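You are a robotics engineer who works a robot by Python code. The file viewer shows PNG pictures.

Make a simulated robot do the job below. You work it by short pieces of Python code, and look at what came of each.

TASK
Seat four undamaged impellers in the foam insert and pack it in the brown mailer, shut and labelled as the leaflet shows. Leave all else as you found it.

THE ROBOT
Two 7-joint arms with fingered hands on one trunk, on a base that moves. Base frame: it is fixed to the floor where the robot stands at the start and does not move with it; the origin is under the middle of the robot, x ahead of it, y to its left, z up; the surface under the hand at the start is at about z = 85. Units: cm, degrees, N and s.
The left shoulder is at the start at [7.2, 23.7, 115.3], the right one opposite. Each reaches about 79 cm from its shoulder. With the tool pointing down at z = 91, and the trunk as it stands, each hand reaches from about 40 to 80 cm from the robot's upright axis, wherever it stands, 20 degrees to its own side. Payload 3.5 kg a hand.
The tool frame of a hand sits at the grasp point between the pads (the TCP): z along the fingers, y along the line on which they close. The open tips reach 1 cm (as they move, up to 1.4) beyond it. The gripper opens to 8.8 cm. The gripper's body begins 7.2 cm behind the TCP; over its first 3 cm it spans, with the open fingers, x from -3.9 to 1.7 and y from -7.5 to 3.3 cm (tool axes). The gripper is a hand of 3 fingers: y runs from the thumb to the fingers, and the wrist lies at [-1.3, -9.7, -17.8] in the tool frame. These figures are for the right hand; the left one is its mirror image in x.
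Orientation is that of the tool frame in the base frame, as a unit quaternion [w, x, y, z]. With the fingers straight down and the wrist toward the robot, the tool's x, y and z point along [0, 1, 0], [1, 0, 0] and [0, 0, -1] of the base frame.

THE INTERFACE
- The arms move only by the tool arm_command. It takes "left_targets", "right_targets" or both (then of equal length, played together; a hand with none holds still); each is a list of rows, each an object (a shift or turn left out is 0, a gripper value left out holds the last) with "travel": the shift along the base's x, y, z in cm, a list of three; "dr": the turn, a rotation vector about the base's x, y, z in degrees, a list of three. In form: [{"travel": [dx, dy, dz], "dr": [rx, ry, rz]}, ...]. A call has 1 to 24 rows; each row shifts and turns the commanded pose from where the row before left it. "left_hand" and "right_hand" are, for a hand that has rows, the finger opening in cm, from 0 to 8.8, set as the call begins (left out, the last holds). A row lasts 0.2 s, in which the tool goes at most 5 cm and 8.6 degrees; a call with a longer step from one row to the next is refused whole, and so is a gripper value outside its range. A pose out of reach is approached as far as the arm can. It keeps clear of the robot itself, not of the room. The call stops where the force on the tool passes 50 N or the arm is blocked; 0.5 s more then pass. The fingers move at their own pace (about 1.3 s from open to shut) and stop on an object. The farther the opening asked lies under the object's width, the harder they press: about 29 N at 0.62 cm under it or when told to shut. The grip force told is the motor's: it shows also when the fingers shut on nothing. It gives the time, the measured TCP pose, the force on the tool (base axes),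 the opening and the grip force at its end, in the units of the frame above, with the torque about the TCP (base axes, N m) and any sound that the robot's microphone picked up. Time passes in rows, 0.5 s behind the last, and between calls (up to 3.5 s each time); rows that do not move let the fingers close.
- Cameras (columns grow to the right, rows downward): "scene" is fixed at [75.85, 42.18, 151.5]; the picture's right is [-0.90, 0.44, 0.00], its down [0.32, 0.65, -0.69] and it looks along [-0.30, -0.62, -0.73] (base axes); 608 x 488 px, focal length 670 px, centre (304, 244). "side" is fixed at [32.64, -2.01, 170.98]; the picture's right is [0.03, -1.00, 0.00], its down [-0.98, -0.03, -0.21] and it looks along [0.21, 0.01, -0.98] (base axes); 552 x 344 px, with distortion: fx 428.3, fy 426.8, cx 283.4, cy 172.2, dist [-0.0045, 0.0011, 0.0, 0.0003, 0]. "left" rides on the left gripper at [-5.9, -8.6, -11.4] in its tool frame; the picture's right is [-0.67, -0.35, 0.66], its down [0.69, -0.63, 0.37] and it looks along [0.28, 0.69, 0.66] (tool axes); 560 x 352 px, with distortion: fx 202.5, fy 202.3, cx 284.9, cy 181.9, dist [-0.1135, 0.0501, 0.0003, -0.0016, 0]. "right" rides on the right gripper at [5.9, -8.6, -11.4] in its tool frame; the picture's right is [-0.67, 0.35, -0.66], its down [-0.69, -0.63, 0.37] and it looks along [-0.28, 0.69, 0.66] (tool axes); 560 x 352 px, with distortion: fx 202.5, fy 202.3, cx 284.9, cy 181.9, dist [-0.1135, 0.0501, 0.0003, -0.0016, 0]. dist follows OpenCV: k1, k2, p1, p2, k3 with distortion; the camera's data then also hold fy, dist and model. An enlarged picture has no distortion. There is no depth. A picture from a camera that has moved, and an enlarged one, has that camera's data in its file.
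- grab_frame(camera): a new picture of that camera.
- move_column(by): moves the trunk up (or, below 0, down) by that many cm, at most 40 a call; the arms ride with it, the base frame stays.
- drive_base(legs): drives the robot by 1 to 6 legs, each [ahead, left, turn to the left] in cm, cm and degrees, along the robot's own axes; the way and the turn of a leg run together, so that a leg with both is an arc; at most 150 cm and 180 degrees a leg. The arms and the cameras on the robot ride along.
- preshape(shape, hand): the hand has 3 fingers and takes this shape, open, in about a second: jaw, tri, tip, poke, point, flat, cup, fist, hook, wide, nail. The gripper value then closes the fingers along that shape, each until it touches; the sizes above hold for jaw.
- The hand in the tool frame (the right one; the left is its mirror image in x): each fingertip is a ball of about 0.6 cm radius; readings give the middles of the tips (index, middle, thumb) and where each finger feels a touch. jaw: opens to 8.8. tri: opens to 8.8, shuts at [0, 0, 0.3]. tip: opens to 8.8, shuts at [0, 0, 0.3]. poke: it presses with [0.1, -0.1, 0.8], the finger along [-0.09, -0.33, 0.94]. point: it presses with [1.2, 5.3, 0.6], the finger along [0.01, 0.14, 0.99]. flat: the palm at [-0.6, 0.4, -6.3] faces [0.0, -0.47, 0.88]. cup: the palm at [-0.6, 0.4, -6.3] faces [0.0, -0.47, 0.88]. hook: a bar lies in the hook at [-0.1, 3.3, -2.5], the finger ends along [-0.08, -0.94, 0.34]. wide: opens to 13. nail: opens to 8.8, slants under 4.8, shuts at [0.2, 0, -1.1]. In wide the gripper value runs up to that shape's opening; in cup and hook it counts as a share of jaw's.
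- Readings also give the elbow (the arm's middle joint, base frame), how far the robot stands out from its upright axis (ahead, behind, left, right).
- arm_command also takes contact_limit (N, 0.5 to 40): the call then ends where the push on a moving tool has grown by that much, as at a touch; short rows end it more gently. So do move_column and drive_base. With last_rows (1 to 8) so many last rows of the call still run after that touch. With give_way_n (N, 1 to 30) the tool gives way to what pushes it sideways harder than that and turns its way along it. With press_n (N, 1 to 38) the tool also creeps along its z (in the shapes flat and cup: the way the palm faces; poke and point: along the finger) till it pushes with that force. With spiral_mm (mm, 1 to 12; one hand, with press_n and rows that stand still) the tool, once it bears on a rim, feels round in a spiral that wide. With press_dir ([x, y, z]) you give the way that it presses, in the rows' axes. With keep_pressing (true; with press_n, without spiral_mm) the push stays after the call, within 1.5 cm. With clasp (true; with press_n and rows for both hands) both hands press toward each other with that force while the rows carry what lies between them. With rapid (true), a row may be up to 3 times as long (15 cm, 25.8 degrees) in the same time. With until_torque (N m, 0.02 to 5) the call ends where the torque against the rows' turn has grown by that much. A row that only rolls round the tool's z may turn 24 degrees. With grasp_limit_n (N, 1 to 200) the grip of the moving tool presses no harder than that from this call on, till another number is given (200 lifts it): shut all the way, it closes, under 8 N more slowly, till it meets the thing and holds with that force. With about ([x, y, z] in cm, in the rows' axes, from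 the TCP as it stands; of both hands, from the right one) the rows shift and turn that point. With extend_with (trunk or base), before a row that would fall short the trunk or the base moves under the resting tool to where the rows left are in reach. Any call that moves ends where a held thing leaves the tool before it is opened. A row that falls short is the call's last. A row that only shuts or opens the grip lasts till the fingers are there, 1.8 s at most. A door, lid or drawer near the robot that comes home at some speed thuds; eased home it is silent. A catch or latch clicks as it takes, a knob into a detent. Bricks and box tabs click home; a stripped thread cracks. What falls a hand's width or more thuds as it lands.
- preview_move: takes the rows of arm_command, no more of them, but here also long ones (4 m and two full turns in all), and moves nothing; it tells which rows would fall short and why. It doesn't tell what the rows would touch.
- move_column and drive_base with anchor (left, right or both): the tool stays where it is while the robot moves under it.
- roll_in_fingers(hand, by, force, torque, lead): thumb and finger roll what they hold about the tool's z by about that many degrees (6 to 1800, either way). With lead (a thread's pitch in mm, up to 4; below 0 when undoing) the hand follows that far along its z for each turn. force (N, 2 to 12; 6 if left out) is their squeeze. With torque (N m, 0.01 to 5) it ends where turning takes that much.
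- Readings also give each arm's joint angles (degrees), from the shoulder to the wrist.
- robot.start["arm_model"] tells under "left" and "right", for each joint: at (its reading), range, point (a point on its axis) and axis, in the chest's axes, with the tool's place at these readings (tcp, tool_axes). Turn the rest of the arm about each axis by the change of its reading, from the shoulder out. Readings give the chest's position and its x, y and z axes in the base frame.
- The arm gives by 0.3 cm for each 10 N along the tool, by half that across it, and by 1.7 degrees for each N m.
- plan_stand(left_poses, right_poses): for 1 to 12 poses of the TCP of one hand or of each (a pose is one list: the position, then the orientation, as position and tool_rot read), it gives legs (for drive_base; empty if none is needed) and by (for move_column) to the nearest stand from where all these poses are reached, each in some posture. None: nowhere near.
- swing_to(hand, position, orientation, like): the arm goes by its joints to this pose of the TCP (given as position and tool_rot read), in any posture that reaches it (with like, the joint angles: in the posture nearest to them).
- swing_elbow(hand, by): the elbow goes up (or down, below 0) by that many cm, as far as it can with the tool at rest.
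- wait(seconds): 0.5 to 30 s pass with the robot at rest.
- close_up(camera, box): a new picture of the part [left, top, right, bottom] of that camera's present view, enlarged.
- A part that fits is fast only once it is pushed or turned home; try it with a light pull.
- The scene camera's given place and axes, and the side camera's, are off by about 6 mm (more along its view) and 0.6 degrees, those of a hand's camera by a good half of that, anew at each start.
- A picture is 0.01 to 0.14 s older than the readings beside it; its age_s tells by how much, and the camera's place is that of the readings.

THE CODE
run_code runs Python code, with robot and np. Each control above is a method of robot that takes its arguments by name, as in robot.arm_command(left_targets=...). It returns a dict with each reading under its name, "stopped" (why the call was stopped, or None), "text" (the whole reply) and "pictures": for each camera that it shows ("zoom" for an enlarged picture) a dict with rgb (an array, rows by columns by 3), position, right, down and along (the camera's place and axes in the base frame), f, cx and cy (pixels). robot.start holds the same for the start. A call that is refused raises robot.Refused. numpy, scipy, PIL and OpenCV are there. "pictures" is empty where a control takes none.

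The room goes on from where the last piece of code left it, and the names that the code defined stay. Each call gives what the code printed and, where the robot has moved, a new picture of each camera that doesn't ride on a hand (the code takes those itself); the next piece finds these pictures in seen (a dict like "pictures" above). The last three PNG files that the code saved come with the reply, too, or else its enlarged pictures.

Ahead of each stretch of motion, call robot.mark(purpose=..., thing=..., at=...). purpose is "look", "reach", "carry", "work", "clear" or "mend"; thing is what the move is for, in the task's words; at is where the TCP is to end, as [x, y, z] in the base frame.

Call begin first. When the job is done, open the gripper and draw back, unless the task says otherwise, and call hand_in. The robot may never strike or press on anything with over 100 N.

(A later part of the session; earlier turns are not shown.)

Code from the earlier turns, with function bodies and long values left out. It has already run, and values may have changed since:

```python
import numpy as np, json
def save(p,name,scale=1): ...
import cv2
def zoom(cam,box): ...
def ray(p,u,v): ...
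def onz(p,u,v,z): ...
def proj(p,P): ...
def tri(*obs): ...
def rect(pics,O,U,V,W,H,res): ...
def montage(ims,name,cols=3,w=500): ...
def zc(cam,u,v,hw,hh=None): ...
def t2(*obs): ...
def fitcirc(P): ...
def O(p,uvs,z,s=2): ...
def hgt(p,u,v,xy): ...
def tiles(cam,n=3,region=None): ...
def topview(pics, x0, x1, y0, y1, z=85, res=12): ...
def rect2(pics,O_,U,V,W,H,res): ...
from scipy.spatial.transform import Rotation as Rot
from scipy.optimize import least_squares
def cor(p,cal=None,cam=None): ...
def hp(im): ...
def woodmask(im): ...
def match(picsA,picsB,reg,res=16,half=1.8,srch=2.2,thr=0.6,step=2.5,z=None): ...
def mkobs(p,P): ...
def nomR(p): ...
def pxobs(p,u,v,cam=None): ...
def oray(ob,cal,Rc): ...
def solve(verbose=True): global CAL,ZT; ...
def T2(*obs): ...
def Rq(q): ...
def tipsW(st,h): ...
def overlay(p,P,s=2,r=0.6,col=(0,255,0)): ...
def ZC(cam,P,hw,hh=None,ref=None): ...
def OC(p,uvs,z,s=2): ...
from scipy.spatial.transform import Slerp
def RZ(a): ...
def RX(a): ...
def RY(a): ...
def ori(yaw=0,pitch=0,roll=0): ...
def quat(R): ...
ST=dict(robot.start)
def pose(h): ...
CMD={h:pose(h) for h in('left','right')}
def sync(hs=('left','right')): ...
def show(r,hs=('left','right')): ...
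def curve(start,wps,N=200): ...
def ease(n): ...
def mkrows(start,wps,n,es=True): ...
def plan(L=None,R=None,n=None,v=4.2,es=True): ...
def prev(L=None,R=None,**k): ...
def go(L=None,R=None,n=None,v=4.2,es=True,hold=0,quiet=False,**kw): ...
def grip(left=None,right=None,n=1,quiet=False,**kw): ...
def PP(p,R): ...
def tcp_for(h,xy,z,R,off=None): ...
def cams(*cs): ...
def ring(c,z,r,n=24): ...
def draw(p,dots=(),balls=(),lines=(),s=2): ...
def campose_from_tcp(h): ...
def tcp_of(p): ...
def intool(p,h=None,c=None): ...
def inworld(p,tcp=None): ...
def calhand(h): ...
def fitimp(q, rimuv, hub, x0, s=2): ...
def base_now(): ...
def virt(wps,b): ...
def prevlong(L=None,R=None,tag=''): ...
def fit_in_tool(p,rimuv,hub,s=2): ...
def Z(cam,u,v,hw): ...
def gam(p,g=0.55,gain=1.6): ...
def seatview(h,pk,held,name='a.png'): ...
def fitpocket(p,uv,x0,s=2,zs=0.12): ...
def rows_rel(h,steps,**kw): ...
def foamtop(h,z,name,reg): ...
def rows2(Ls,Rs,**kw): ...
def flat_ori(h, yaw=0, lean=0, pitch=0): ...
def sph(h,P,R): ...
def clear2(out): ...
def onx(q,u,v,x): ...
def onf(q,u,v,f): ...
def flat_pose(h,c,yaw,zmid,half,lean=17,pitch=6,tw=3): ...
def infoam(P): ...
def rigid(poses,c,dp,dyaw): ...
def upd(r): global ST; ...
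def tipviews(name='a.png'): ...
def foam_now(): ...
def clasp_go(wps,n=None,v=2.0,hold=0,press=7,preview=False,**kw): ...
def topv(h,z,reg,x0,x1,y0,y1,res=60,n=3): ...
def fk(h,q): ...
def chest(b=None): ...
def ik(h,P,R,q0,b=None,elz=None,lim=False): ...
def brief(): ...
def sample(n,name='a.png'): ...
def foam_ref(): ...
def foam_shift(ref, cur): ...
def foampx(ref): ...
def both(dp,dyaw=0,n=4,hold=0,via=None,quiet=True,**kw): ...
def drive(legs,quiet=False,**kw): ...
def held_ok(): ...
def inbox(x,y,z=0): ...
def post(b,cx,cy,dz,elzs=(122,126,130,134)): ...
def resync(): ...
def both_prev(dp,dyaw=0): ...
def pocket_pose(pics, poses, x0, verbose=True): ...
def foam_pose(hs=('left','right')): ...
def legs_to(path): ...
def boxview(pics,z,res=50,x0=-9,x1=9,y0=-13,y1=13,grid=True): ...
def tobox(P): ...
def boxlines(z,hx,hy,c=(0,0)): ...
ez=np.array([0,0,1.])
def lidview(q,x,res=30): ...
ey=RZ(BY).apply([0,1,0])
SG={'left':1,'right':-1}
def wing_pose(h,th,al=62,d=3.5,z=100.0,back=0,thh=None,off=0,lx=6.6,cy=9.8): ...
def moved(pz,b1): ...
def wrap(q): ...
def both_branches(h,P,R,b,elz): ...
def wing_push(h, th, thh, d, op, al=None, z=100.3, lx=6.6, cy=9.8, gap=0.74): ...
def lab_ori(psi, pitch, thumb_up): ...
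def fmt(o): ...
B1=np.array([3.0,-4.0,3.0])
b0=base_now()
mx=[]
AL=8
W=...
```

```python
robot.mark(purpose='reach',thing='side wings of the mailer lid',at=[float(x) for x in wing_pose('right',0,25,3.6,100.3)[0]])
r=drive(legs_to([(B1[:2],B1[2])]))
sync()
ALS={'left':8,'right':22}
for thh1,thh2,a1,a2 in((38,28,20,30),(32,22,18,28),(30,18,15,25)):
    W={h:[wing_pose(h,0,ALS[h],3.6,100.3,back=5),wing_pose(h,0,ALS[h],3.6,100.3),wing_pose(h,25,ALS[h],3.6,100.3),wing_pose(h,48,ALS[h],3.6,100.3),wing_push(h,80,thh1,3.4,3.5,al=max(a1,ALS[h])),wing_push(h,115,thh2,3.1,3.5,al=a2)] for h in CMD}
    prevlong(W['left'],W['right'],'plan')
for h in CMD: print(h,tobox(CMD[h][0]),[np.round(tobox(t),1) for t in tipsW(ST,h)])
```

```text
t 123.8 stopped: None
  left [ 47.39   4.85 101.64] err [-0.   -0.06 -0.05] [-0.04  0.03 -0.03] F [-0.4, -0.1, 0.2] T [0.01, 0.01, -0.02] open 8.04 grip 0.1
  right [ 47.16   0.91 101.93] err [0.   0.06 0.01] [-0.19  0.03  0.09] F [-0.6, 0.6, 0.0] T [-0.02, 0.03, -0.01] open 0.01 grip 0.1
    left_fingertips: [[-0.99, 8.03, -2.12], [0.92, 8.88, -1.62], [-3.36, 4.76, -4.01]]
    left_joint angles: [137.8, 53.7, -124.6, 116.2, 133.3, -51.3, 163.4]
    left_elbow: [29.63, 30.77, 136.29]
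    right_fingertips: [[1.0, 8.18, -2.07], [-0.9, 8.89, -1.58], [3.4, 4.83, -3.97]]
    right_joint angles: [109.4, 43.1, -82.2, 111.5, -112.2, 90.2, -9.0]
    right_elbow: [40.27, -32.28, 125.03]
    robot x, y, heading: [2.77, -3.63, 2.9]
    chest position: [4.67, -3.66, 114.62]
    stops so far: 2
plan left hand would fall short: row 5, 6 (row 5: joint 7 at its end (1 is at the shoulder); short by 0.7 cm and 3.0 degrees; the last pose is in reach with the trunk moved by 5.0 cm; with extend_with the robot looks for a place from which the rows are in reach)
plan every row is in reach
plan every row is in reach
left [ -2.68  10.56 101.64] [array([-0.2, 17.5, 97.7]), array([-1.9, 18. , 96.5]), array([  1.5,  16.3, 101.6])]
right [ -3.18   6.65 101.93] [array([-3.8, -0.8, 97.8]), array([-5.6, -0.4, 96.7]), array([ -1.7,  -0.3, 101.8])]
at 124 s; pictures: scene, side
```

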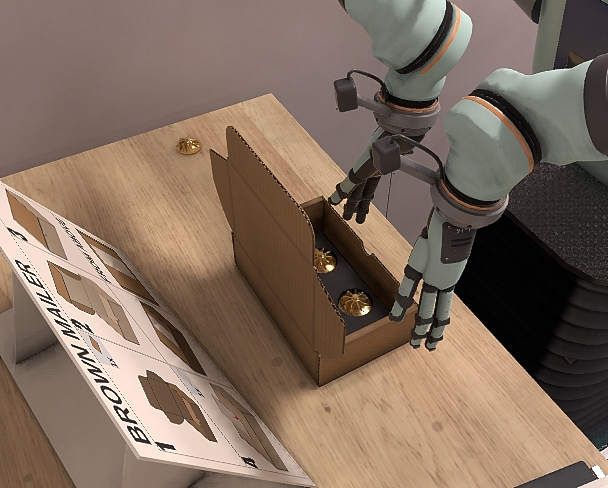

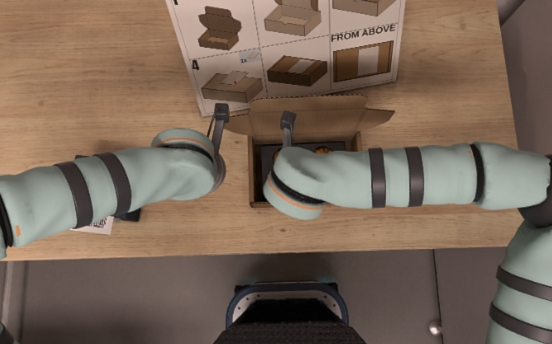

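```python
ALS={'left':8,'right':22}
def lid_points(lam=90,thL=0,thR=0,phi=0,step=0.5):
    # box-frame points of lid, wings and tuck; lam = lid opening angle (90 upright)
    l=np.radians(lam);a=np.array([-np.cos(l),0,np.sin(l)]);nin=np.array([-np.sin(l),0,-np.cos(l)]);H=np.array([6.6,0,91.8]);Y=np.array([0,1.,0]);P=[]
    for s in np.arange(0,12.9,step):
        for y in np.arange(-9.8,9.9,step): P.append(H+s*a+y*Y)
    for sg,th in((1,thL),(-1,thR)):
        u=sg*Y*np.cos(np.radians(th))+nin*np.sin(np.radians(th))
        for w in np.arange(0.25,5.3,step):
            for s in np.arange(0.3+5.1*(w/5.25)**1.8,12.2-0.36*w+.01,step): P.append(H+s*a+9.8*sg*Y+w*u)
    t=a*np.cos(np.radians(phi))+nin*np.sin(np.radians(phi))
    for w in np.arange(0.2,5.75,step):
        for y in np.arange(-9.45,9.5,step): P.append(H+12.9*a+w*t+y*Y)
    return np.array(P)
FLAT=np.array([[1,8.2,-2.07,.8],[-0.9,8.9,-1.6,.8],[0,6.5,-3.5,1.6],[0,4,-5,1.8],[3.4,4.8,-4,.9],[2.5,1.5,-6.5,1.5],[-0.5,0,-8,2.8],[-.8,-4.5,-12.5,3.6],[-1.3,-9.7,-17.8,5],[5.9,-8.6,-11.4,2.3]])
def hand_clear(h,P,R,S,LP):
    S=S.copy()
    if h=='left': S[:,0]*=-1
    c=np.array([tobox(x) for x in P+R.apply(S[:,:3])]);d=np.linalg.norm(c[:,None]-LP[None],axis=2).min(1)-S[:,3]-0.15
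    return round(float(d.min()),1),int(d.argmin())
LP0=lid_points()
pre={h:wing_pose(h,0,ALS[h],3.6,100.3,back=5.5) for h in CMD}
def via(h,t,p): return (inbox(*p),Slerp([0,1],Rot.concatenate([CMD[h][1],pre[h][1]]))(t))
WL=[via('left',.55,(0.5,13.5,105.5)),pre['left']];WR=[via('right',.5,(-2.0,-9.5,105.8)),pre['right']]
out=plan(WL,WR)
for h in CMD: print(h,[hand_clear(h,out[h][2][i],out[h][3][i],FLAT,LP0) for i in range(len(out[h][2]))])
print(clear2(out))
t=robot.preview_move(left_targets=out['left'][0],right_targets=out['right'][0]);print(t['text'][:300])
```

```text
left [(4.2, 4), (4.0, 4), (3.6, 4), (3.4, 4), (3.5, 4), (3.2, 0), (2.8, 0), (2.9, 0), (3.3, 0), (4.0, 0), (4.0, 4), (3.7, 5), (3.3, 5), (3.1, 5), (3.0, 5), (2.9, 5)]
right [(6.7, 9), (7.1, 9), (6.6, 4), (5.9, 4), (5.1, 4), (4.3, 4), (3.7, 0), (3.1, 0), (2.8, 1), (2.6, 1), (3.3, 1), (4.1, 4), (4.4, 4), (4.9, 4), (5.1, 5), (5.1, 5)]
[-0.8  0.1  2.8  6.4  8.6 10.  11.3 12.2 13.  13.9 14.9 16.  17.1 18.3 19.1 19.3]
every row is in reach
left fingertips at the last pose, as now bent (base frame): [[64.6, 8.9, 108.3], [65.2, 10.8, 107.6], [61.4, 6.6, 110.5]]
right fingertips at the last pose, as now bent (base frame): [[66.6, -20.0, 107.9], [67.4, -21.5, 106.8], [63.1, -18.6, 110.5]]
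at 124 s; pictures: scene, side
```

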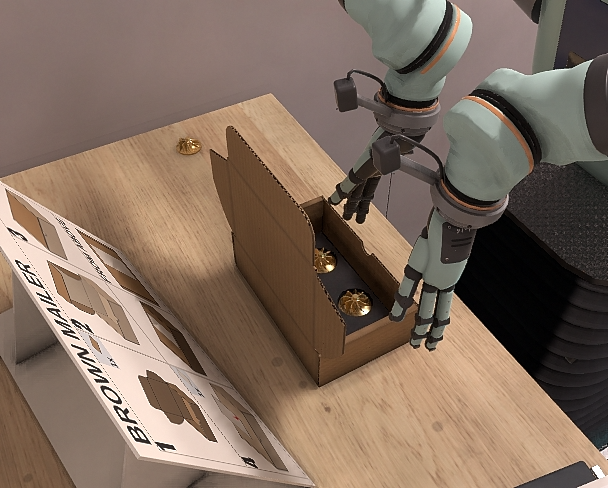

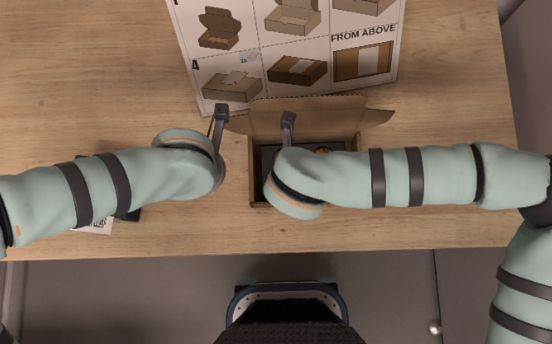

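```python
pre['left']=(pre['left'][0]+1.2*ey,pre['left'][1])
WL=[via('left',.55,(0.5,14.0,105.5)),pre['left']];WR=[via('right',.5,(-2.0,-9.5,105.8)),pre['right']]
r=go(WL,WR,quiet=True);print(r['stopped'])
if not r['stopped']:
    for h in('left','right'): r=upd(robot.preshape(shape='jaw',hand=h))
show(r)
ps=ZC('side',inbox(2,0,100),120);pc=ZC('scene',inbox(4,0,100),160)
save(ps,'a.png');save(pc,'b.png')
montage([gam(robot.grab_frame(camera=c)['pictures'][c],.7,1.2) for c in('left','right')],'c.png',2,700)
```

```text
None
t 129.7 stopped: None
  left [ 56.35  10.18 106.19] err [ 0.04 -0.15  0.15] [-0.28  0.11  0.05] F [1.2, -1.2, -0.5] T [-0.05, -0.01, 0.0] open 8.7 grip 0.0
  right [ 58.43 -20.69 105.67] err [-0.04 -0.12 -0.01] [0.03 0.04 0.05] F [0.0, -0.3, 0.2] T [0.01, -0.01, 0.02] open 8.34 grip 0.2
    left_fingertips: [[-0.46, 5.06, 0.26], [0.85, 4.99, 0.38], [-0.02, -5.02, 0.16]]
    left_joint angles: [131.0, 60.7, -115.1, 110.5, 95.3, -55.2, 101.1]
    left_elbow: [29.42, 34.51, 133.9]
    right_fingertips: [[0.48, 4.96, 0.14], [-0.84, 5.31, 0.31], [1.13, -4.34, 0.31]]
    right_joint angles: [105.6, 82.6, -92.2, 112.0, -107.9, 49.0, -127.0]
    right_elbow: [29.02, -49.63, 125.85]
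    robot x, y, heading: [2.77, -3.64, 2.9]
    chest position: [4.79, -3.76, 114.79]
    stops so far: 2
at 130 s; pictures: scene, side, a.png, b.png, c.png
```

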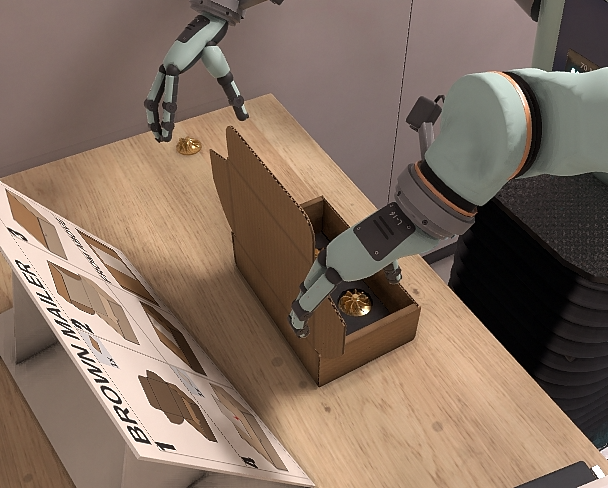

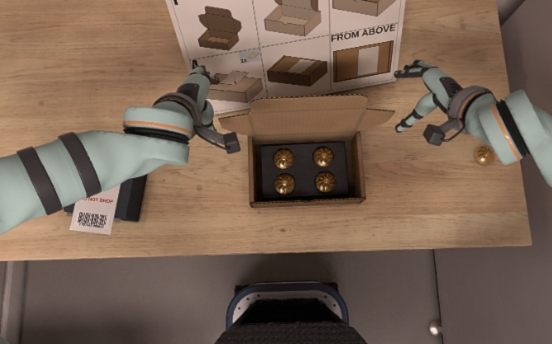

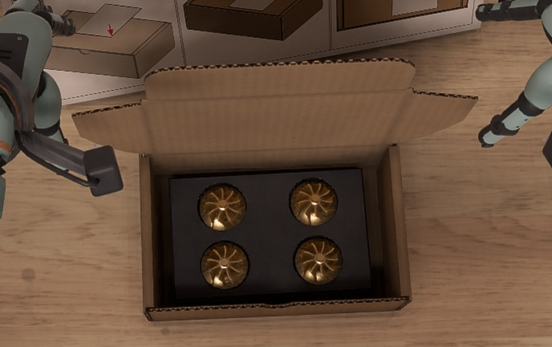

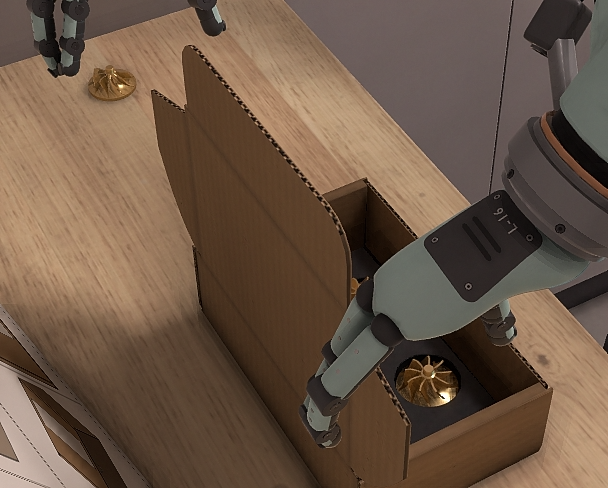

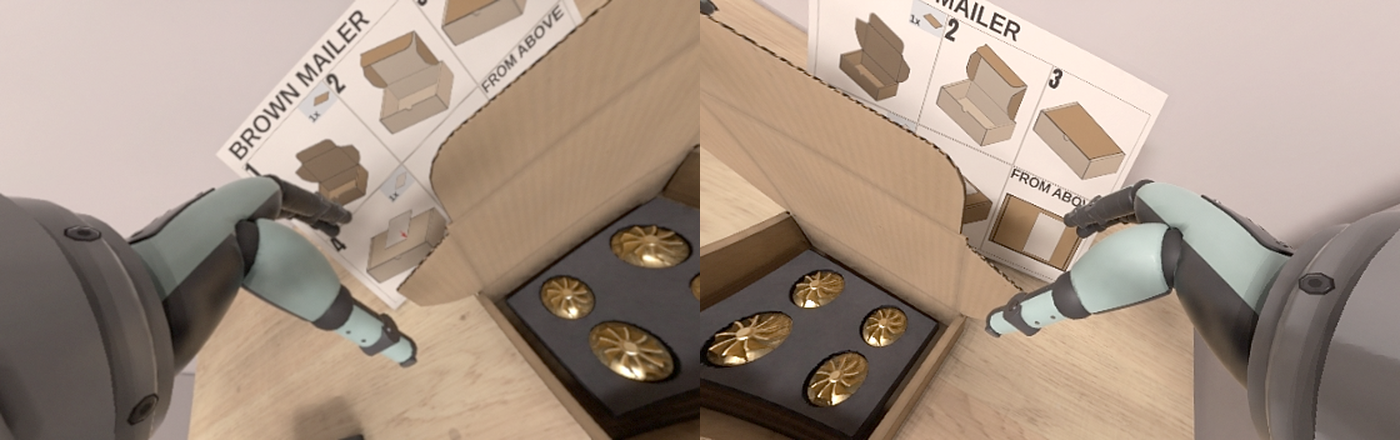

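```python
G={h:wing_pose(h,0,ALS[h],3.6,100.3) for h in CMD}
r=go([G['left']],[G['right']],n=5,left_hand=3.0,right_hand=3.0,quiet=True);print(r['stopped'])
for h in CMD: print(h,[np.round(tobox(t),2) for t in tipsW(ST,h)],ST[h+'_wrist_force'])
if not r['stopped']:
    r=grip(0,0,grasp_limit_n=10)
    for h in CMD: print(h,[np.round(tobox(t),2) for t in tipsW(ST,h)])
ps=ZC('side',inbox(2,0,100),120);pc=ZC('scene',inbox(4,0,100),160)
save(ps,'a.png');save(pc,'b.png')
montage([gam(Z('left',330,215,110),.7,1.2),gam(Z('right',235,215,110),.7,1.2)],'c.png',2,600)
```

```text
None
left [array([  8.7 ,  12.62, 100.5 ]), array([  8.64,  14.12, 100.28]), array([  4.48,  13.11, 100.56])] [0.4, -0.7, -0.5]
right [array([  8.75, -12.92, 100.48]), array([  8.76, -14.28,  99.95]), array([  4.59, -13.33, 100.24])] [-0.2, 0.8, 0.6]
t 134.1 stopped: None
  left [ 56.4    8.09 100.68] err [-0.05 -0.28  0.08] [-0.27 -0.05  0.06] F [0.0, -0.7, 0.5] T [0.01, 0.03, -0.04] open 0.12 grip 9.6
  right [ 58.35 -18.51 100.52] err [ 0.02  0.01 -0.06] [0.02 0.02 0.13] F [0.0, -0.6, 1.2] T [-0.01, -0.03, -0.03] open 0.02 grip 9.6
    left_mean force: [0.39, -0.28, 0.15]
    left_fingertips: [[-0.53, 0.37, 0.33], [1.03, 0.3, 0.27], [0.06, -0.77, 0.18]]
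    left_touch: [[-0.51, 0.03, 0.24], [0.9, -0.11, 0.32], [-0.04, -0.27, 0.17]]
    left_joint angles: [126.0, 54.7, -116.8, 111.1, 83.7, -52.5, 112.1]
    left_elbow: [31.95, 32.33, 131.85]
    right_mean force: [-0.17, 0.03, 0.28]
    right_fingertips: [[0.53, 0.51, 0.33], [-0.93, 0.42, 0.36], [-0.02, -0.57, 0.38]]
    right_touch: [[0.45, 0.01, 0.37], [-0.87, 0.19, 0.39], [-0.02, -0.2, 0.3]]
    right_joint angles: [100.2, 77.8, -93.2, 113.4, -119.3, 45.2, -115.2]
    right_elbow: [31.32, -48.79, 123.91]
    left joints allow a turn about the tool's z of: [30.0, -90.0]
    right joints allow a turn about the tool's z of: [330.0, -20.0]
    robot x, y, heading: [2.77, -3.65, 2.9]
    chest position: [4.81, -3.77, 114.78]
    stops so far: 2
left [array([  6.91,  12.59, 100.43]), array([  6.83,  14.15, 100.26]), array([  5.76,  13.2 , 100.49])]
right [array([  7.13, -12.89, 100.41]), array([  7.05, -14.23,  99.84]), array([  6.05, -13.38, 100.16])]
at 134 s; pictures: scene, side, a.png, b.png, c.png
```

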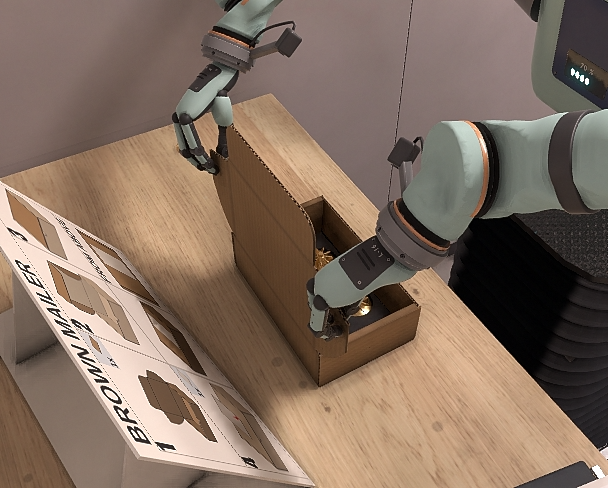

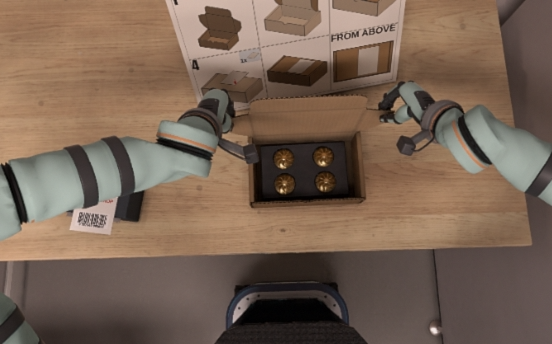

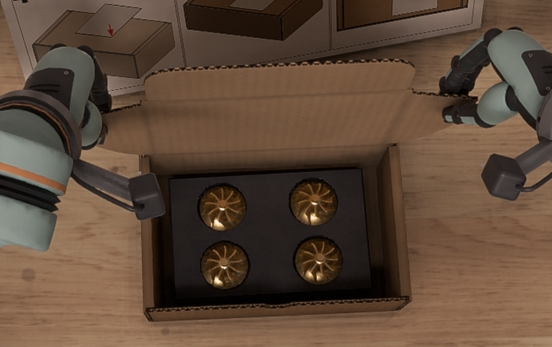

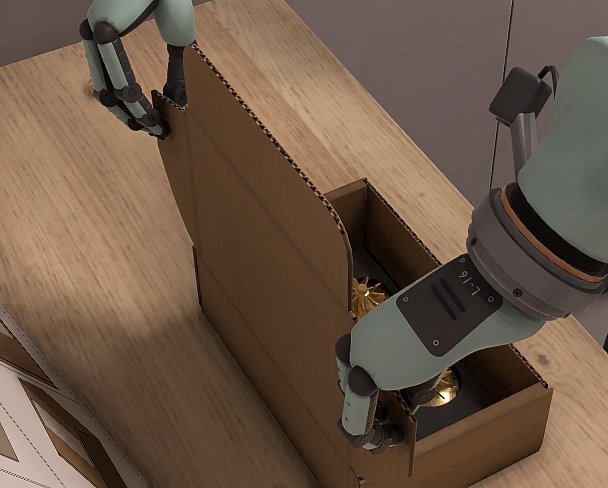

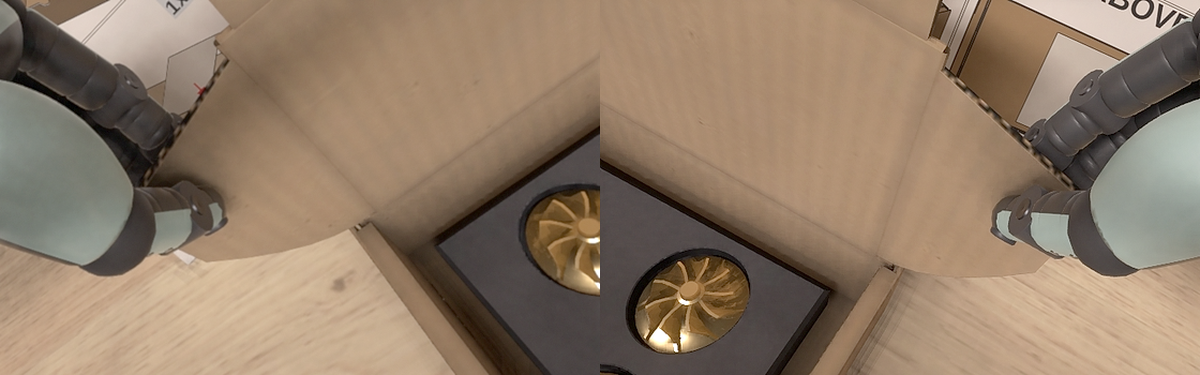

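```python
ths=[12.5,25,37.5,50]
W={h:[wing_pose(h,t,ALS[h],3.6,100.3) for t in ths] for h in CMD}
out=plan(W['left'],W['right'],n=9);t=robot.preview_move(left_targets=out['left'][0],right_targets=out['right'][0])['text'];print(t[:200],clear2(out))
if t.startswith('every row'):
    robot.mark(purpose='work',thing='fold the side wings of the mailer lid',at=[float(x) for x in W['right'][-1][0]])
    r=go(W['left'],W['right'],n=9,hold=2,contact_limit=10)
    ps=ZC('side',inbox(2,0,100),120);pc=ZC('scene',inbox(4,0,100),160)
    save(ps,'a.png');save(pc,'b.png')
    montage([gam(Z('left',330,215,150),.7,1.2),gam(Z('right',235,215,150),.7,1.2)],'c.png',2,600)
```

```text
every row is in reach
left fingertips at the last pose, as now bent (base frame): [[54.4, 6.7, 100.4], [53.2, 7.6, 100.2], [53.4, 6.1, 100.4]]
right fingertips at the last pose, as now bent (base fram [16.5 16.  14.3 12.2 10.1  8.1  6.3  4.6  3.4  3. ]
t 136.5 stopped: None
  left [ 53.94   6.93 100.56] err [ 0.19  0.05 -0.04] [ 0.14 -0.12  0.16] F [-0.4, 3.9, 2.2] T [0.0, -0.05, -0.08] open 0.0 grip 9.7
  right [ 55.27 -17.72 100.42] err [-0.13 -0.33 -0.16] [ 0.19 -0.16 -0.33] F [0.3, -2.8, 1.1] T [-0.02, -0.03, 0.05] open 0.02 grip 9.8
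    left_mean force: [-0.63, 4.05, 1.5]
    left_fingertips: [[-0.53, 0.37, 0.33], [0.96, 0.43, 0.38], [0.08, -0.79, 0.16]]
    left_touch: [[-0.44, -0.09, 0.31], [1.11, 0.12, 0.36], [0.06, -0.27, 0.19]]
    left_joint angles: [138.3, 33.8, -124.5, 105.1, 116.2, -79.6, 164.8]
    left_elbow: [32.84, 20.81, 135.75]
    right_mean force: [0.2, -3.16, 0.97]
    right_fingertips: [[0.53, 0.51, 0.33], [-0.93, 0.42, 0.36], [0.04, -0.62, 0.21]]
    right_touch: [[0.53, 0.13, 0.27], [-0.86, 0.23, 0.33], [-0.01, -0.23, 0.34]]
    right_joint angles: [110.8, 64.3, -98.1, 124.5, -150.8, 98.5, -64.1]
    right_elbow: [35.47, -42.23, 126.42]
    left joints allow a turn about the tool's z of: [110.0, -40.0]
    right joints allow a turn about the tool's z of: [280.0, -230.0]
    robot x, y, heading: [2.76, -3.65, 2.9]
    chest position: [4.71, -3.77, 114.47]
    stops so far: 2
at 137 s; pictures: scene, side, a.png, b.png, c.png
```

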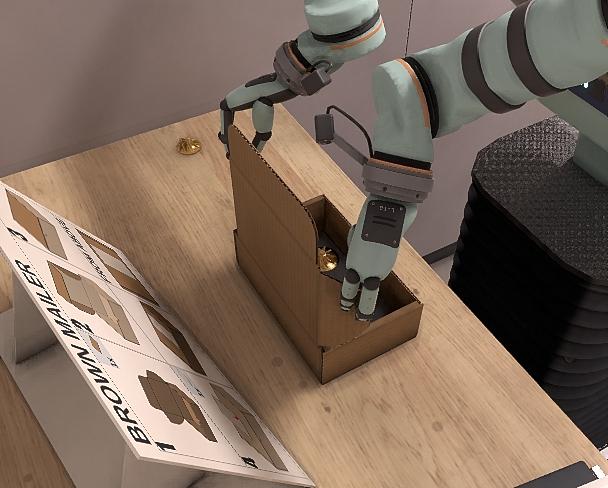

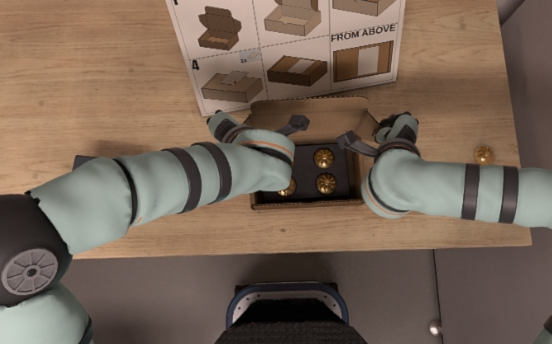

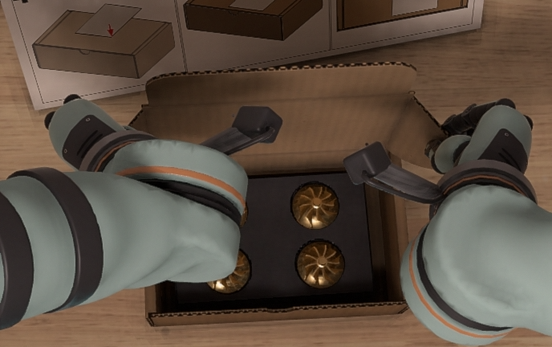

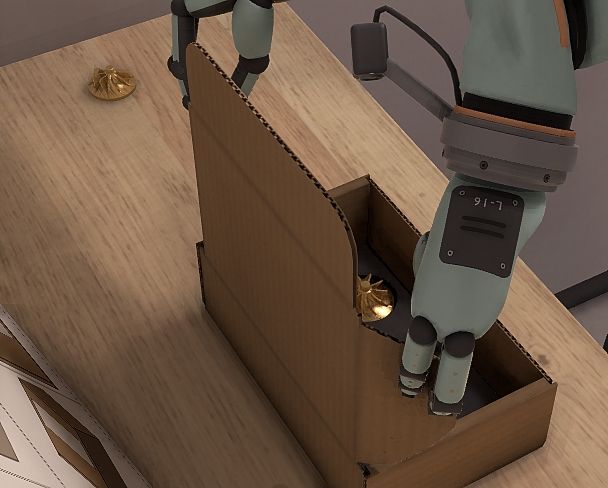

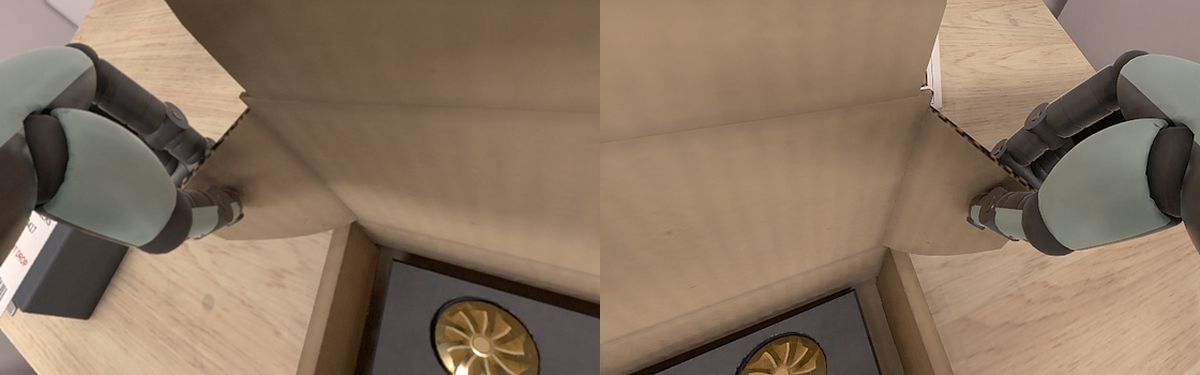

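```python
r=grip(3.6,3.6,n=2)
for h in CMD: print(h,[np.round(tobox(t),2) for t in tipsW(ST,h)])
ps=ZC('side',inbox(2,0,100),120)
HP={'left':Z('left',330,215,120),'right':Z('right',235,215,120)}
save(ps,'a.png',2)
save(gam(HP['left'],.7,1.2),'b.png',2);save(gam(HP['right'],.7,1.2),'c.png',2)
```

```text
t 138.4 stopped: None
  left [ 53.87   6.74 100.68] err [ 0.12 -0.14  0.08] [-0.04  0.06  0.03] F [0.1, 0.4, -0.2] T [0.01, -0.03, -0.01] open 3.58 grip 0.0
  right [ 55.28 -17.53 100.54] err [-0.12 -0.14 -0.04] [ 0.24 -0.04 -0.15] F [0.6, -0.8, 0.5] T [0.04, -0.01, 0.0] open 3.57 grip 0.1
    left_mean force: [0.01, 1.29, 0.23]
    left_fingertips: [[-0.52, 2.44, 0.25], [1.01, 2.47, 0.39], [-0.02, -2.47, 0.23]]
    left_joint angles: [138.3, 33.7, -124.4, 105.1, 116.2, -79.4, 164.7]
    left_elbow: [32.84, 20.81, 135.75]
    right_mean force: [0.48, -1.22, 0.38]
    right_fingertips: [[0.49, 2.29, 0.33], [-0.83, 2.37, 0.28], [-0.11, -2.44, 0.29]]
    right_touch: [-, [-1.06, 2.07, 0.36], -]
    right_joint angles: [110.8, 64.1, -98.0, 124.3, -150.5, 98.4, -64.3]
    right_elbow: [35.56, -42.41, 126.46]
    left joints allow a turn about the tool's z of: [110.0, -40.0]
    right joints allow a turn about the tool's z of: [280.0, -230.0]
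    robot x, y, heading: [2.77, -3.64, 2.9]
    chest position: [4.8, -3.82, 114.48]
    stops so far: 2
left [array([  5.9 ,  13.51, 100.5 ]), array([  4.78,  14.5 , 100.15]), array([  2.37,  10.07, 100.46])]
right [array([  5.54, -13.7 , 100.41]), array([  4.64, -14.56,  99.96]), array([  2.07, -10.43, 100.24])]
at 138 s; pictures: scene, side, a.png, b.png, c.png
```

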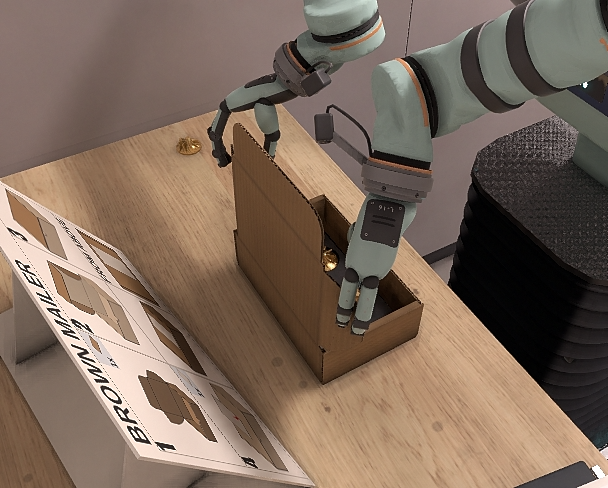

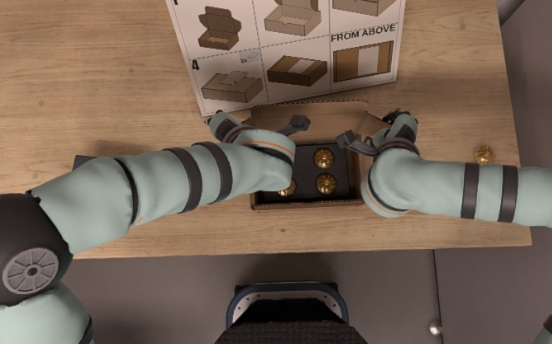

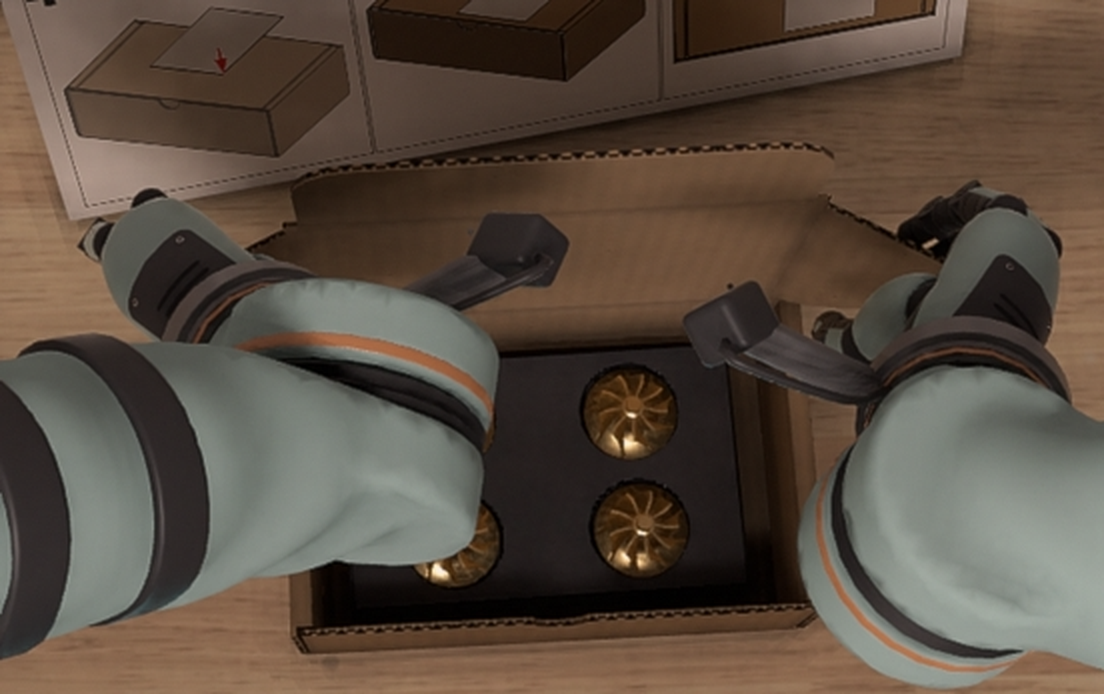

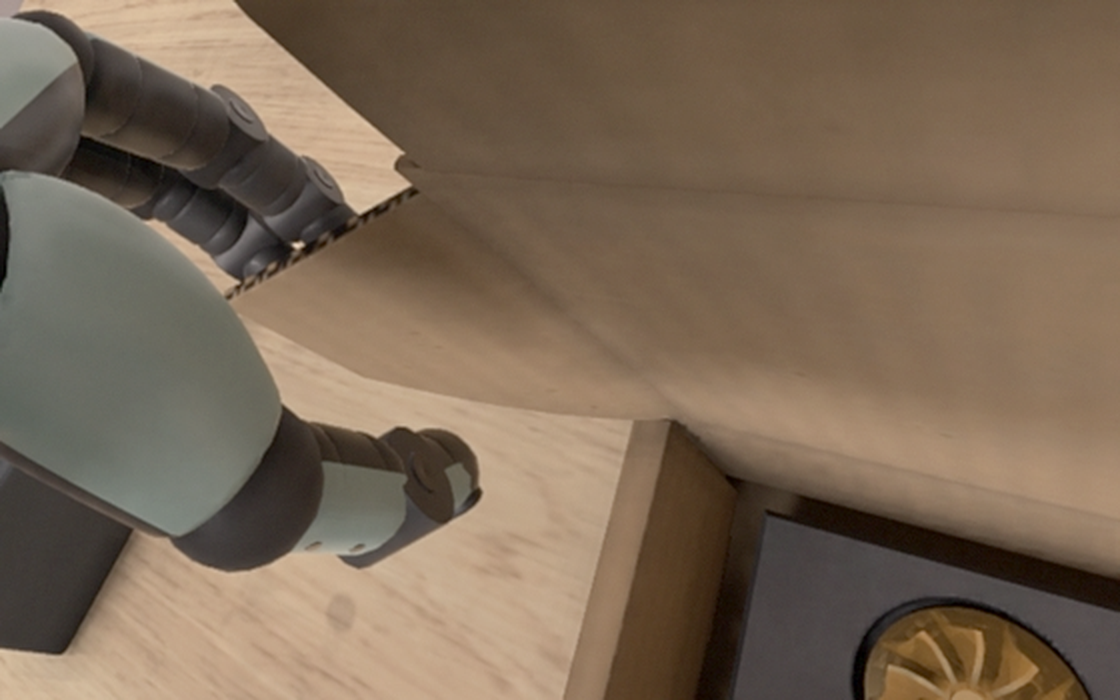

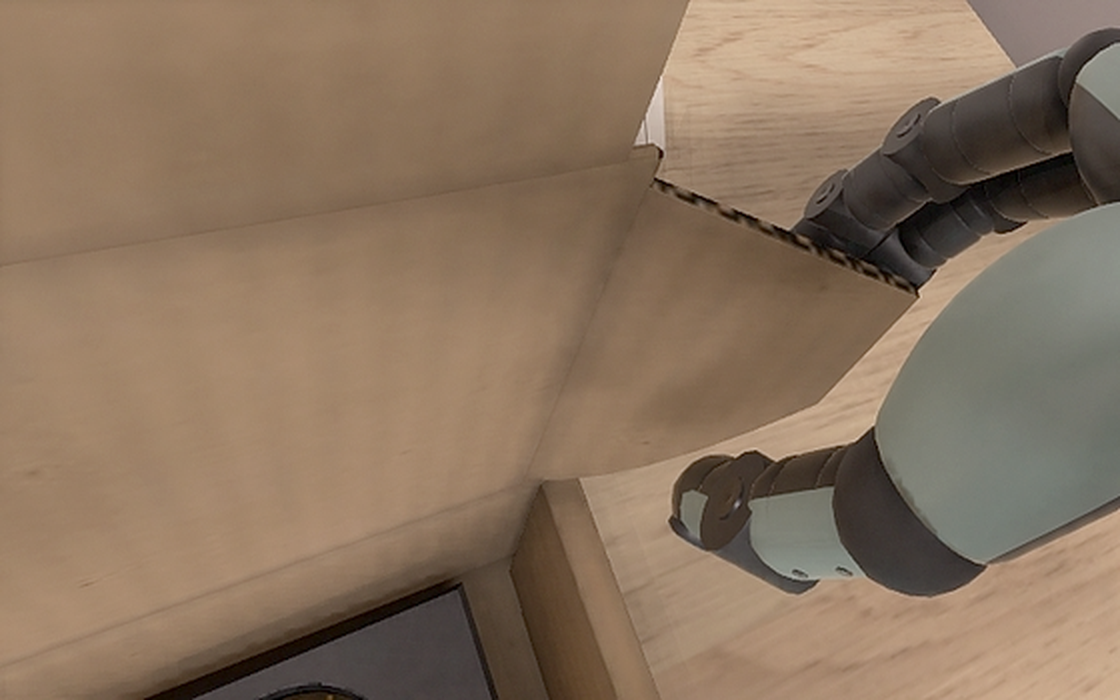

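```python
BX=dict(x=50.8,y=-5.5,yaw=4.0,lam=90,thL=0,thR=0,phi=0)
HX,HZ,LL,CY,WW,TL=6.6,91.8,12.9,9.85,5.25,5.7
def lidframe(b):
    l=np.radians(b['lam']);return np.array([HX,0,HZ]),np.array([-np.cos(l),0,np.sin(l)]),np.array([-np.sin(l),0,-np.cos(l)])
def bw(b,P): return np.array([b['x'],b['y'],0])+RZ(b['yaw']).apply(np.array(P,float))
def bpts(b):
    H,a,nin=lidframe(b);Y=np.array([0,1.,0]);o={}
    t=a*np.cos(np.radians(b['phi']))+nin*np.sin(np.radians(b['phi']))
    for k,s in(('L',1),('R',-1)):
        th=np.radians(b['th'+k]);u=s*Y*np.cos(th)+nin*np.sin(th);C=H+s*CY*Y
        o['lid'+k]=C+LL*a;o['root'+k]=C+12.1*a;o['tip'+k]=C+10.25*a+WW*u;o['low'+k]=C+5.4*a+WW*u;o['mid'+k]=C+1.75*a+2.75*u;o['hinge'+k]=C+0.15*a
        o['tk0'+k]=H+LL*a+9.45*s*Y;o['tk1'+k]=H+LL*a+9.45*s*Y+(TL-2)*t;o['tk2'+k]=H+LL*a+7.45*s*Y+TL*t
        o['F'+k]=np.array([-6.72,10.85*s,91.7]);o['B'+k]=np.array([6.45,10.85*s,91.7]);o['Fi'+k]=np.array([-6.5,10.05*s,91.7]);o['Bi'+k]=np.array([6.45,10.05*s,91.7]);o['Fb'+k]=np.array([-6.85,10.85*s,85.1])
    return {k:bw(b,v) for k,v in o.items()}
BL=[['hingeL','lidL','lidR','hingeR','hingeL'],['rootL','tipL','lowL','midL','hingeL'],['rootR','tipR','lowR','midR','hingeR'],['tk0L','tk1L','tk2L','tk2R','tk1R','tk0R'],['BL','FL','FR','BR'],['BiL','FiL'],['BiR','FiR'],['FL','FbL','FbR','FR']]
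def W_(p): 
    if 'q' not in p: p['q']=cor(p) if p['cam'] in('side','scene') else inworld(p,pose(p['cam']))
    return p['q']
def bfit(obs,free,b=None,sc=2):
    b=dict(b or BX)
    def f(x):
        bb={**b,**dict(zip(free,x))};o=bpts(bb);e=[]
        for p,d in obs:
            q=W_(p)
            for k,(u,v) in d.items():
                O_,D=ray(q,u/sc,v/sc);D=D/np.linalg.norm(D);w=o[k]-O_;e+=list(w-(w@D)*D)
        return np.array(e)
    s=least_squares(f,[b[k] for k in free],loss='soft_l1',f_scale=0.15);bb={**b,**dict(zip(free,[round(float(v),2) for v in s.x]))}
    print(bb,np.round(np.linalg.norm(s.fun.reshape(-1,3),axis=1),2));return bb
def bdraw(p,b=None,s=2,g=(.7,1.2)):
    b=b or BX;o=bpts(b);q=W_(p);im=cv2.resize(gam(p,*g).astype(np.uint8),None,fx=s,fy=s,interpolation=cv2.INTER_CUBIC)
    for l in BL:
        P=np.array([o[k] for k in l])
        for A,B in zip(P[:-1],P[1:]):
            if min((A-q['position'])@q['along'],(B-q['position'])@q['along'])<1: continue
            uv=proj(q,[A,B])*s
            if np.abs(uv).max()<1e5: cv2.line(im,tuple(int(round(x)) for x in uv[0]),tuple(int(round(x)) for x in uv[1]),(0,255,255),1,cv2.LINE_AA)
    return im
BX=bfit([(ps,dict(FL=(299,631),lidL=(285,224),lidR=(829,197))),(HP['left'],dict(lidL=(402,157),rootL=(415,191),lowL=(365,376),hingeL=(672,420))),(HP['right'],dict(lidR=(657,147),rootR=(655,183),tipR=(917,292),lowR=(818,403),hingeR=(541,479)))],['x','y','yaw','lam','thL','thR'],{**BX,'thL':25,'thR':25})
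save(bdraw(ps),'a.png');montage([bdraw(HP['left']),bdraw(HP['right'])],'b.png',2,700)
```

```text
{'x': 50.12, 'y': -5.71, 'yaw': 4.38, 'lam': 89.1, 'thL': 18.86, 'thR': 24.04, 'phi': 0} [0.41 0.15 0.15 0.26 0.09 0.05 0.12 0.26 0.16 0.17 0.08 0.14]
at 138 s; pictures: a.png, b.png
```

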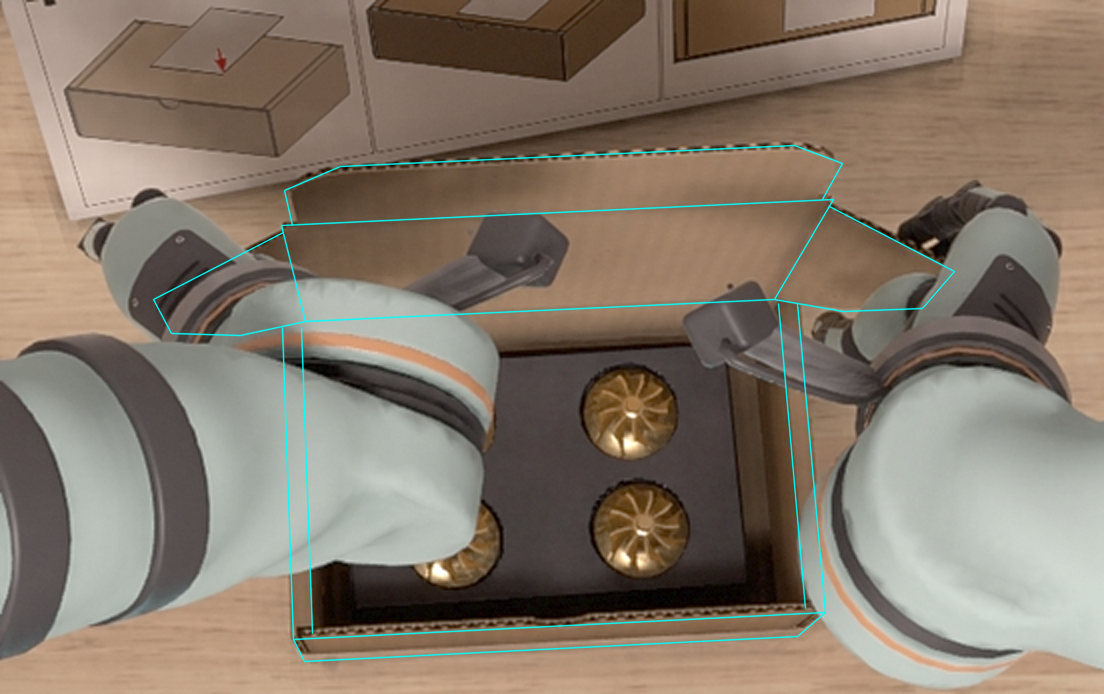

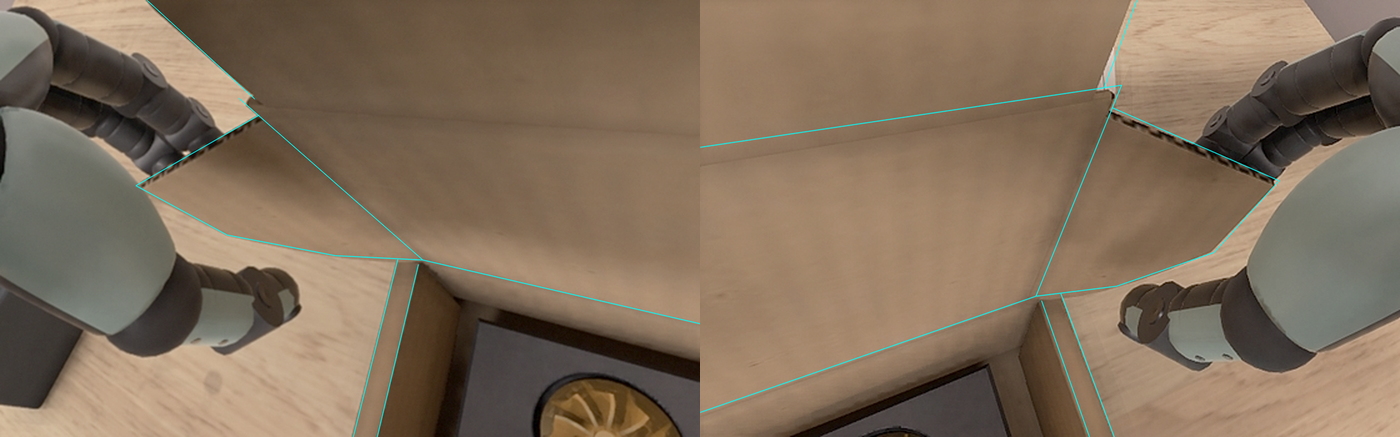

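```python
BC=np.array([50.25,-5.7]);BY=4.3;ex=RZ(BY).apply([1,0,0]);ey=RZ(BY).apply([0,1,0])
def wp(h,th,thh,d,al,op=3.6,z=100.4): return wing_push(h,th,thh,d,op,al=al,z=z,lx=6.55,cy=9.85,gap=0.58)
PL={'left':[(42,42,3.45,10),(60,37,3.3,14),(80,32,3.2,18),(100,27,3.2,23),(118,22,3.25,28)],'right':[(42,44,3.45,22),(60,41,3.3,24),(80,38,3.2,27),(100,34,3.2,30),(118,30,3.25,33)]}
W={h:[wp(h,*a) for a in PL[h]] for h in CMD}
out=plan(W['left'],W['right'],n=11);t=robot.preview_move(left_targets=out['left'][0],right_targets=out['right'][0])['text'];print(t[:260],clear2(out))
for h in CMD: print(h,tobox(CMD[h][0]),[np.round(tobox(w[0]),1) for w in W[h]])
def JAW(op): return np.array([[.5,op/2+.6,.3,.55],[-.9,op/2+.6,.3,.55],[.6,op/2+2,-1.8,.8],[.6,op/2+2.6,-4,1.],[-1.2,op/2+2.6,-4,1.],[0,-op/2-.6,.3,.55],[0,-op/2-1.5,-2.2,.9],[0,-op/4-3,-5,1.6],[-0.5,0,-8,2.6],[-.8,-4.5,-12.5,3.6],[-1.3,-9.7,-17.8,5],[5.9,-8.6,-11.4,2.3]])
for h in CMD:
    print(h,[hand_clear(h,*w,JAW(3.6)[2:],lid_points(90,a[0],a[0])) for w,a in zip(W[h],PL[h])])
```

```text
every row is in reach
left fingertips at the last pose, as now bent (base frame): [[53.1, 3.3, 100.4], [52.6, 4.5, 99.6], [48.5, 1.6, 100.3]]
right fingertips at the last pose, as now bent (base frame): [[54.2, -14.3, 100.3], [53.8, -15.4, 99.6], [49.6, -12.7, [3.  3.  2.9 2.8 3.1 3.2 3.4 3.7 4.1 4.7 5.2 5.3]
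left [  4.44  12.28 100.6 ] [array([  2.5,  11.6, 100.6]), array([  1.7,  11. , 100.6]), array([  1.2,  10.2, 100.5]), array([  0.9,   9.3, 100.5]), array([  1. ,   8.5, 100.4])]
right [  4.26 -12.05 100.58] [array([  2.5, -11.5, 100.5]), array([  1.8, -10.9, 100.5]), array([  1.2, -10. , 100.4]), array([  1. ,  -9. , 100.4]), array([  1. ,  -8.1, 100.4])]
left [(1.0, 0), (1.1, 0), (1.0, 0), (0.8, 0), (0.4, 0)]
right [(1.0, 0), (1.2, 0), (1.3, 0), (1.1, 0), (0.8, 0)]
at 138 s; pictures: scene, side
```

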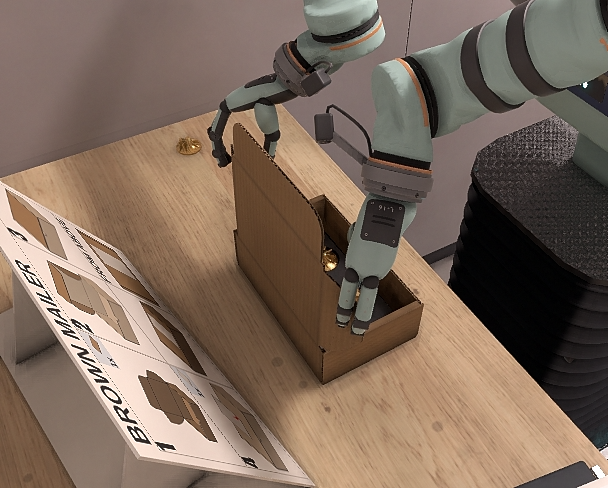

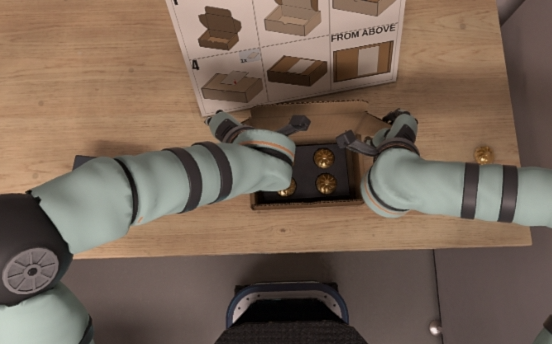

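```python
PL={'left':[(42,42,3.35,10),(60,37,3.2,14),(80,32,3.1,18)],'right':[(42,44,3.35,22),(60,41,3.2,24),(80,38,3.1,27)]}
W={h:[wp(h,*a) for a in PL[h]] for h in CMD}
robot.mark(purpose='work',thing='fold the side wings of the mailer lid',at=[float(x) for x in wp('right',118,30,3.25,33)[0]])
r=go(W['left'],W['right'],n=7,hold=2,contact_limit=12)
def look(lc=(330,215,150),rc=(235,215,150),zc_=100,model=True):
    global ps,pc,HP
    ps=ZC('side',inbox(1,0,zc_),110);pc=ZC('scene',inbox(2,0,zc_-2),150);HP={'left':Z('left',*lc),'right':Z('right',*rc)}
    f=(lambda p:bdraw(p)) if model else (lambda p:cv2.resize(gam(p,.7,1.2).astype(np.uint8),None,fx=2,fy=2,interpolation=cv2.INTER_CUBIC))
    save(f(ps),'a.png');save(f(pc),'b.png');save(np.vstack([f(HP['left']),f(HP['right'])]),'c.png')
BX.update(x=BC[0],y=BC[1],yaw=BY,lam=90,thL=80,thR=80);look()
```

```text
t 140.9 stopped: None
  left [ 50.91   4.47 100.48] err [ 0.16 -0.07 -0.05] [ 0.11 -0.24 -0.06] F [0.0, 1.3, 0.3] T [-0.01, -0.05, 0.0] open 3.58 grip 0.1
  right [ 52.19 -15.63 100.42] err [-0.15 -0.12 -0.02] [0.19 0.07 0.09] F [0.8, -0.9, 1.6] T [0.0, 0.02, -0.01] open 3.55 grip 0.0
    left_mean force: [0.86, 1.27, 0.58]
    left_fingertips: [[-0.52, 2.44, 0.25], [0.92, 2.33, 0.35], [-0.02, -2.47, 0.23]]
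    left_touch: [-, [0.9, 1.89, 0.27], -]
    left_joint angles: [138.2, 41.3, -122.4, 122.1, 89.0, -69.2, 171.8]
    left_elbow: [31.79, 24.5, 136.71]
    right_mean force: [0.45, -1.28, 0.72]
    right_fingertips: [[0.49, 2.29, 0.33], [-0.83, 2.37, 0.28], [-0.11, -2.44, 0.29]]
    right_touch: [-, [-1.0, 1.9, 0.36], -]
    right_joint angles: [107.3, 69.1, -96.2, 133.8, -156.0, 89.8, -62.3]
    right_elbow: [34.32, -44.8, 125.3]
    left joints allow a turn about the tool's z of: [360.0, -60.0]
    right joints allow a turn about the tool's z of: [270.0, -20.0]
    robot x, y, heading: [2.77, -3.65, 2.9]
    chest position: [4.81, -3.79, 114.53]
    stops so far: 2
at 141 s; pictures: scene, side, a.png, b.png, c.png
```

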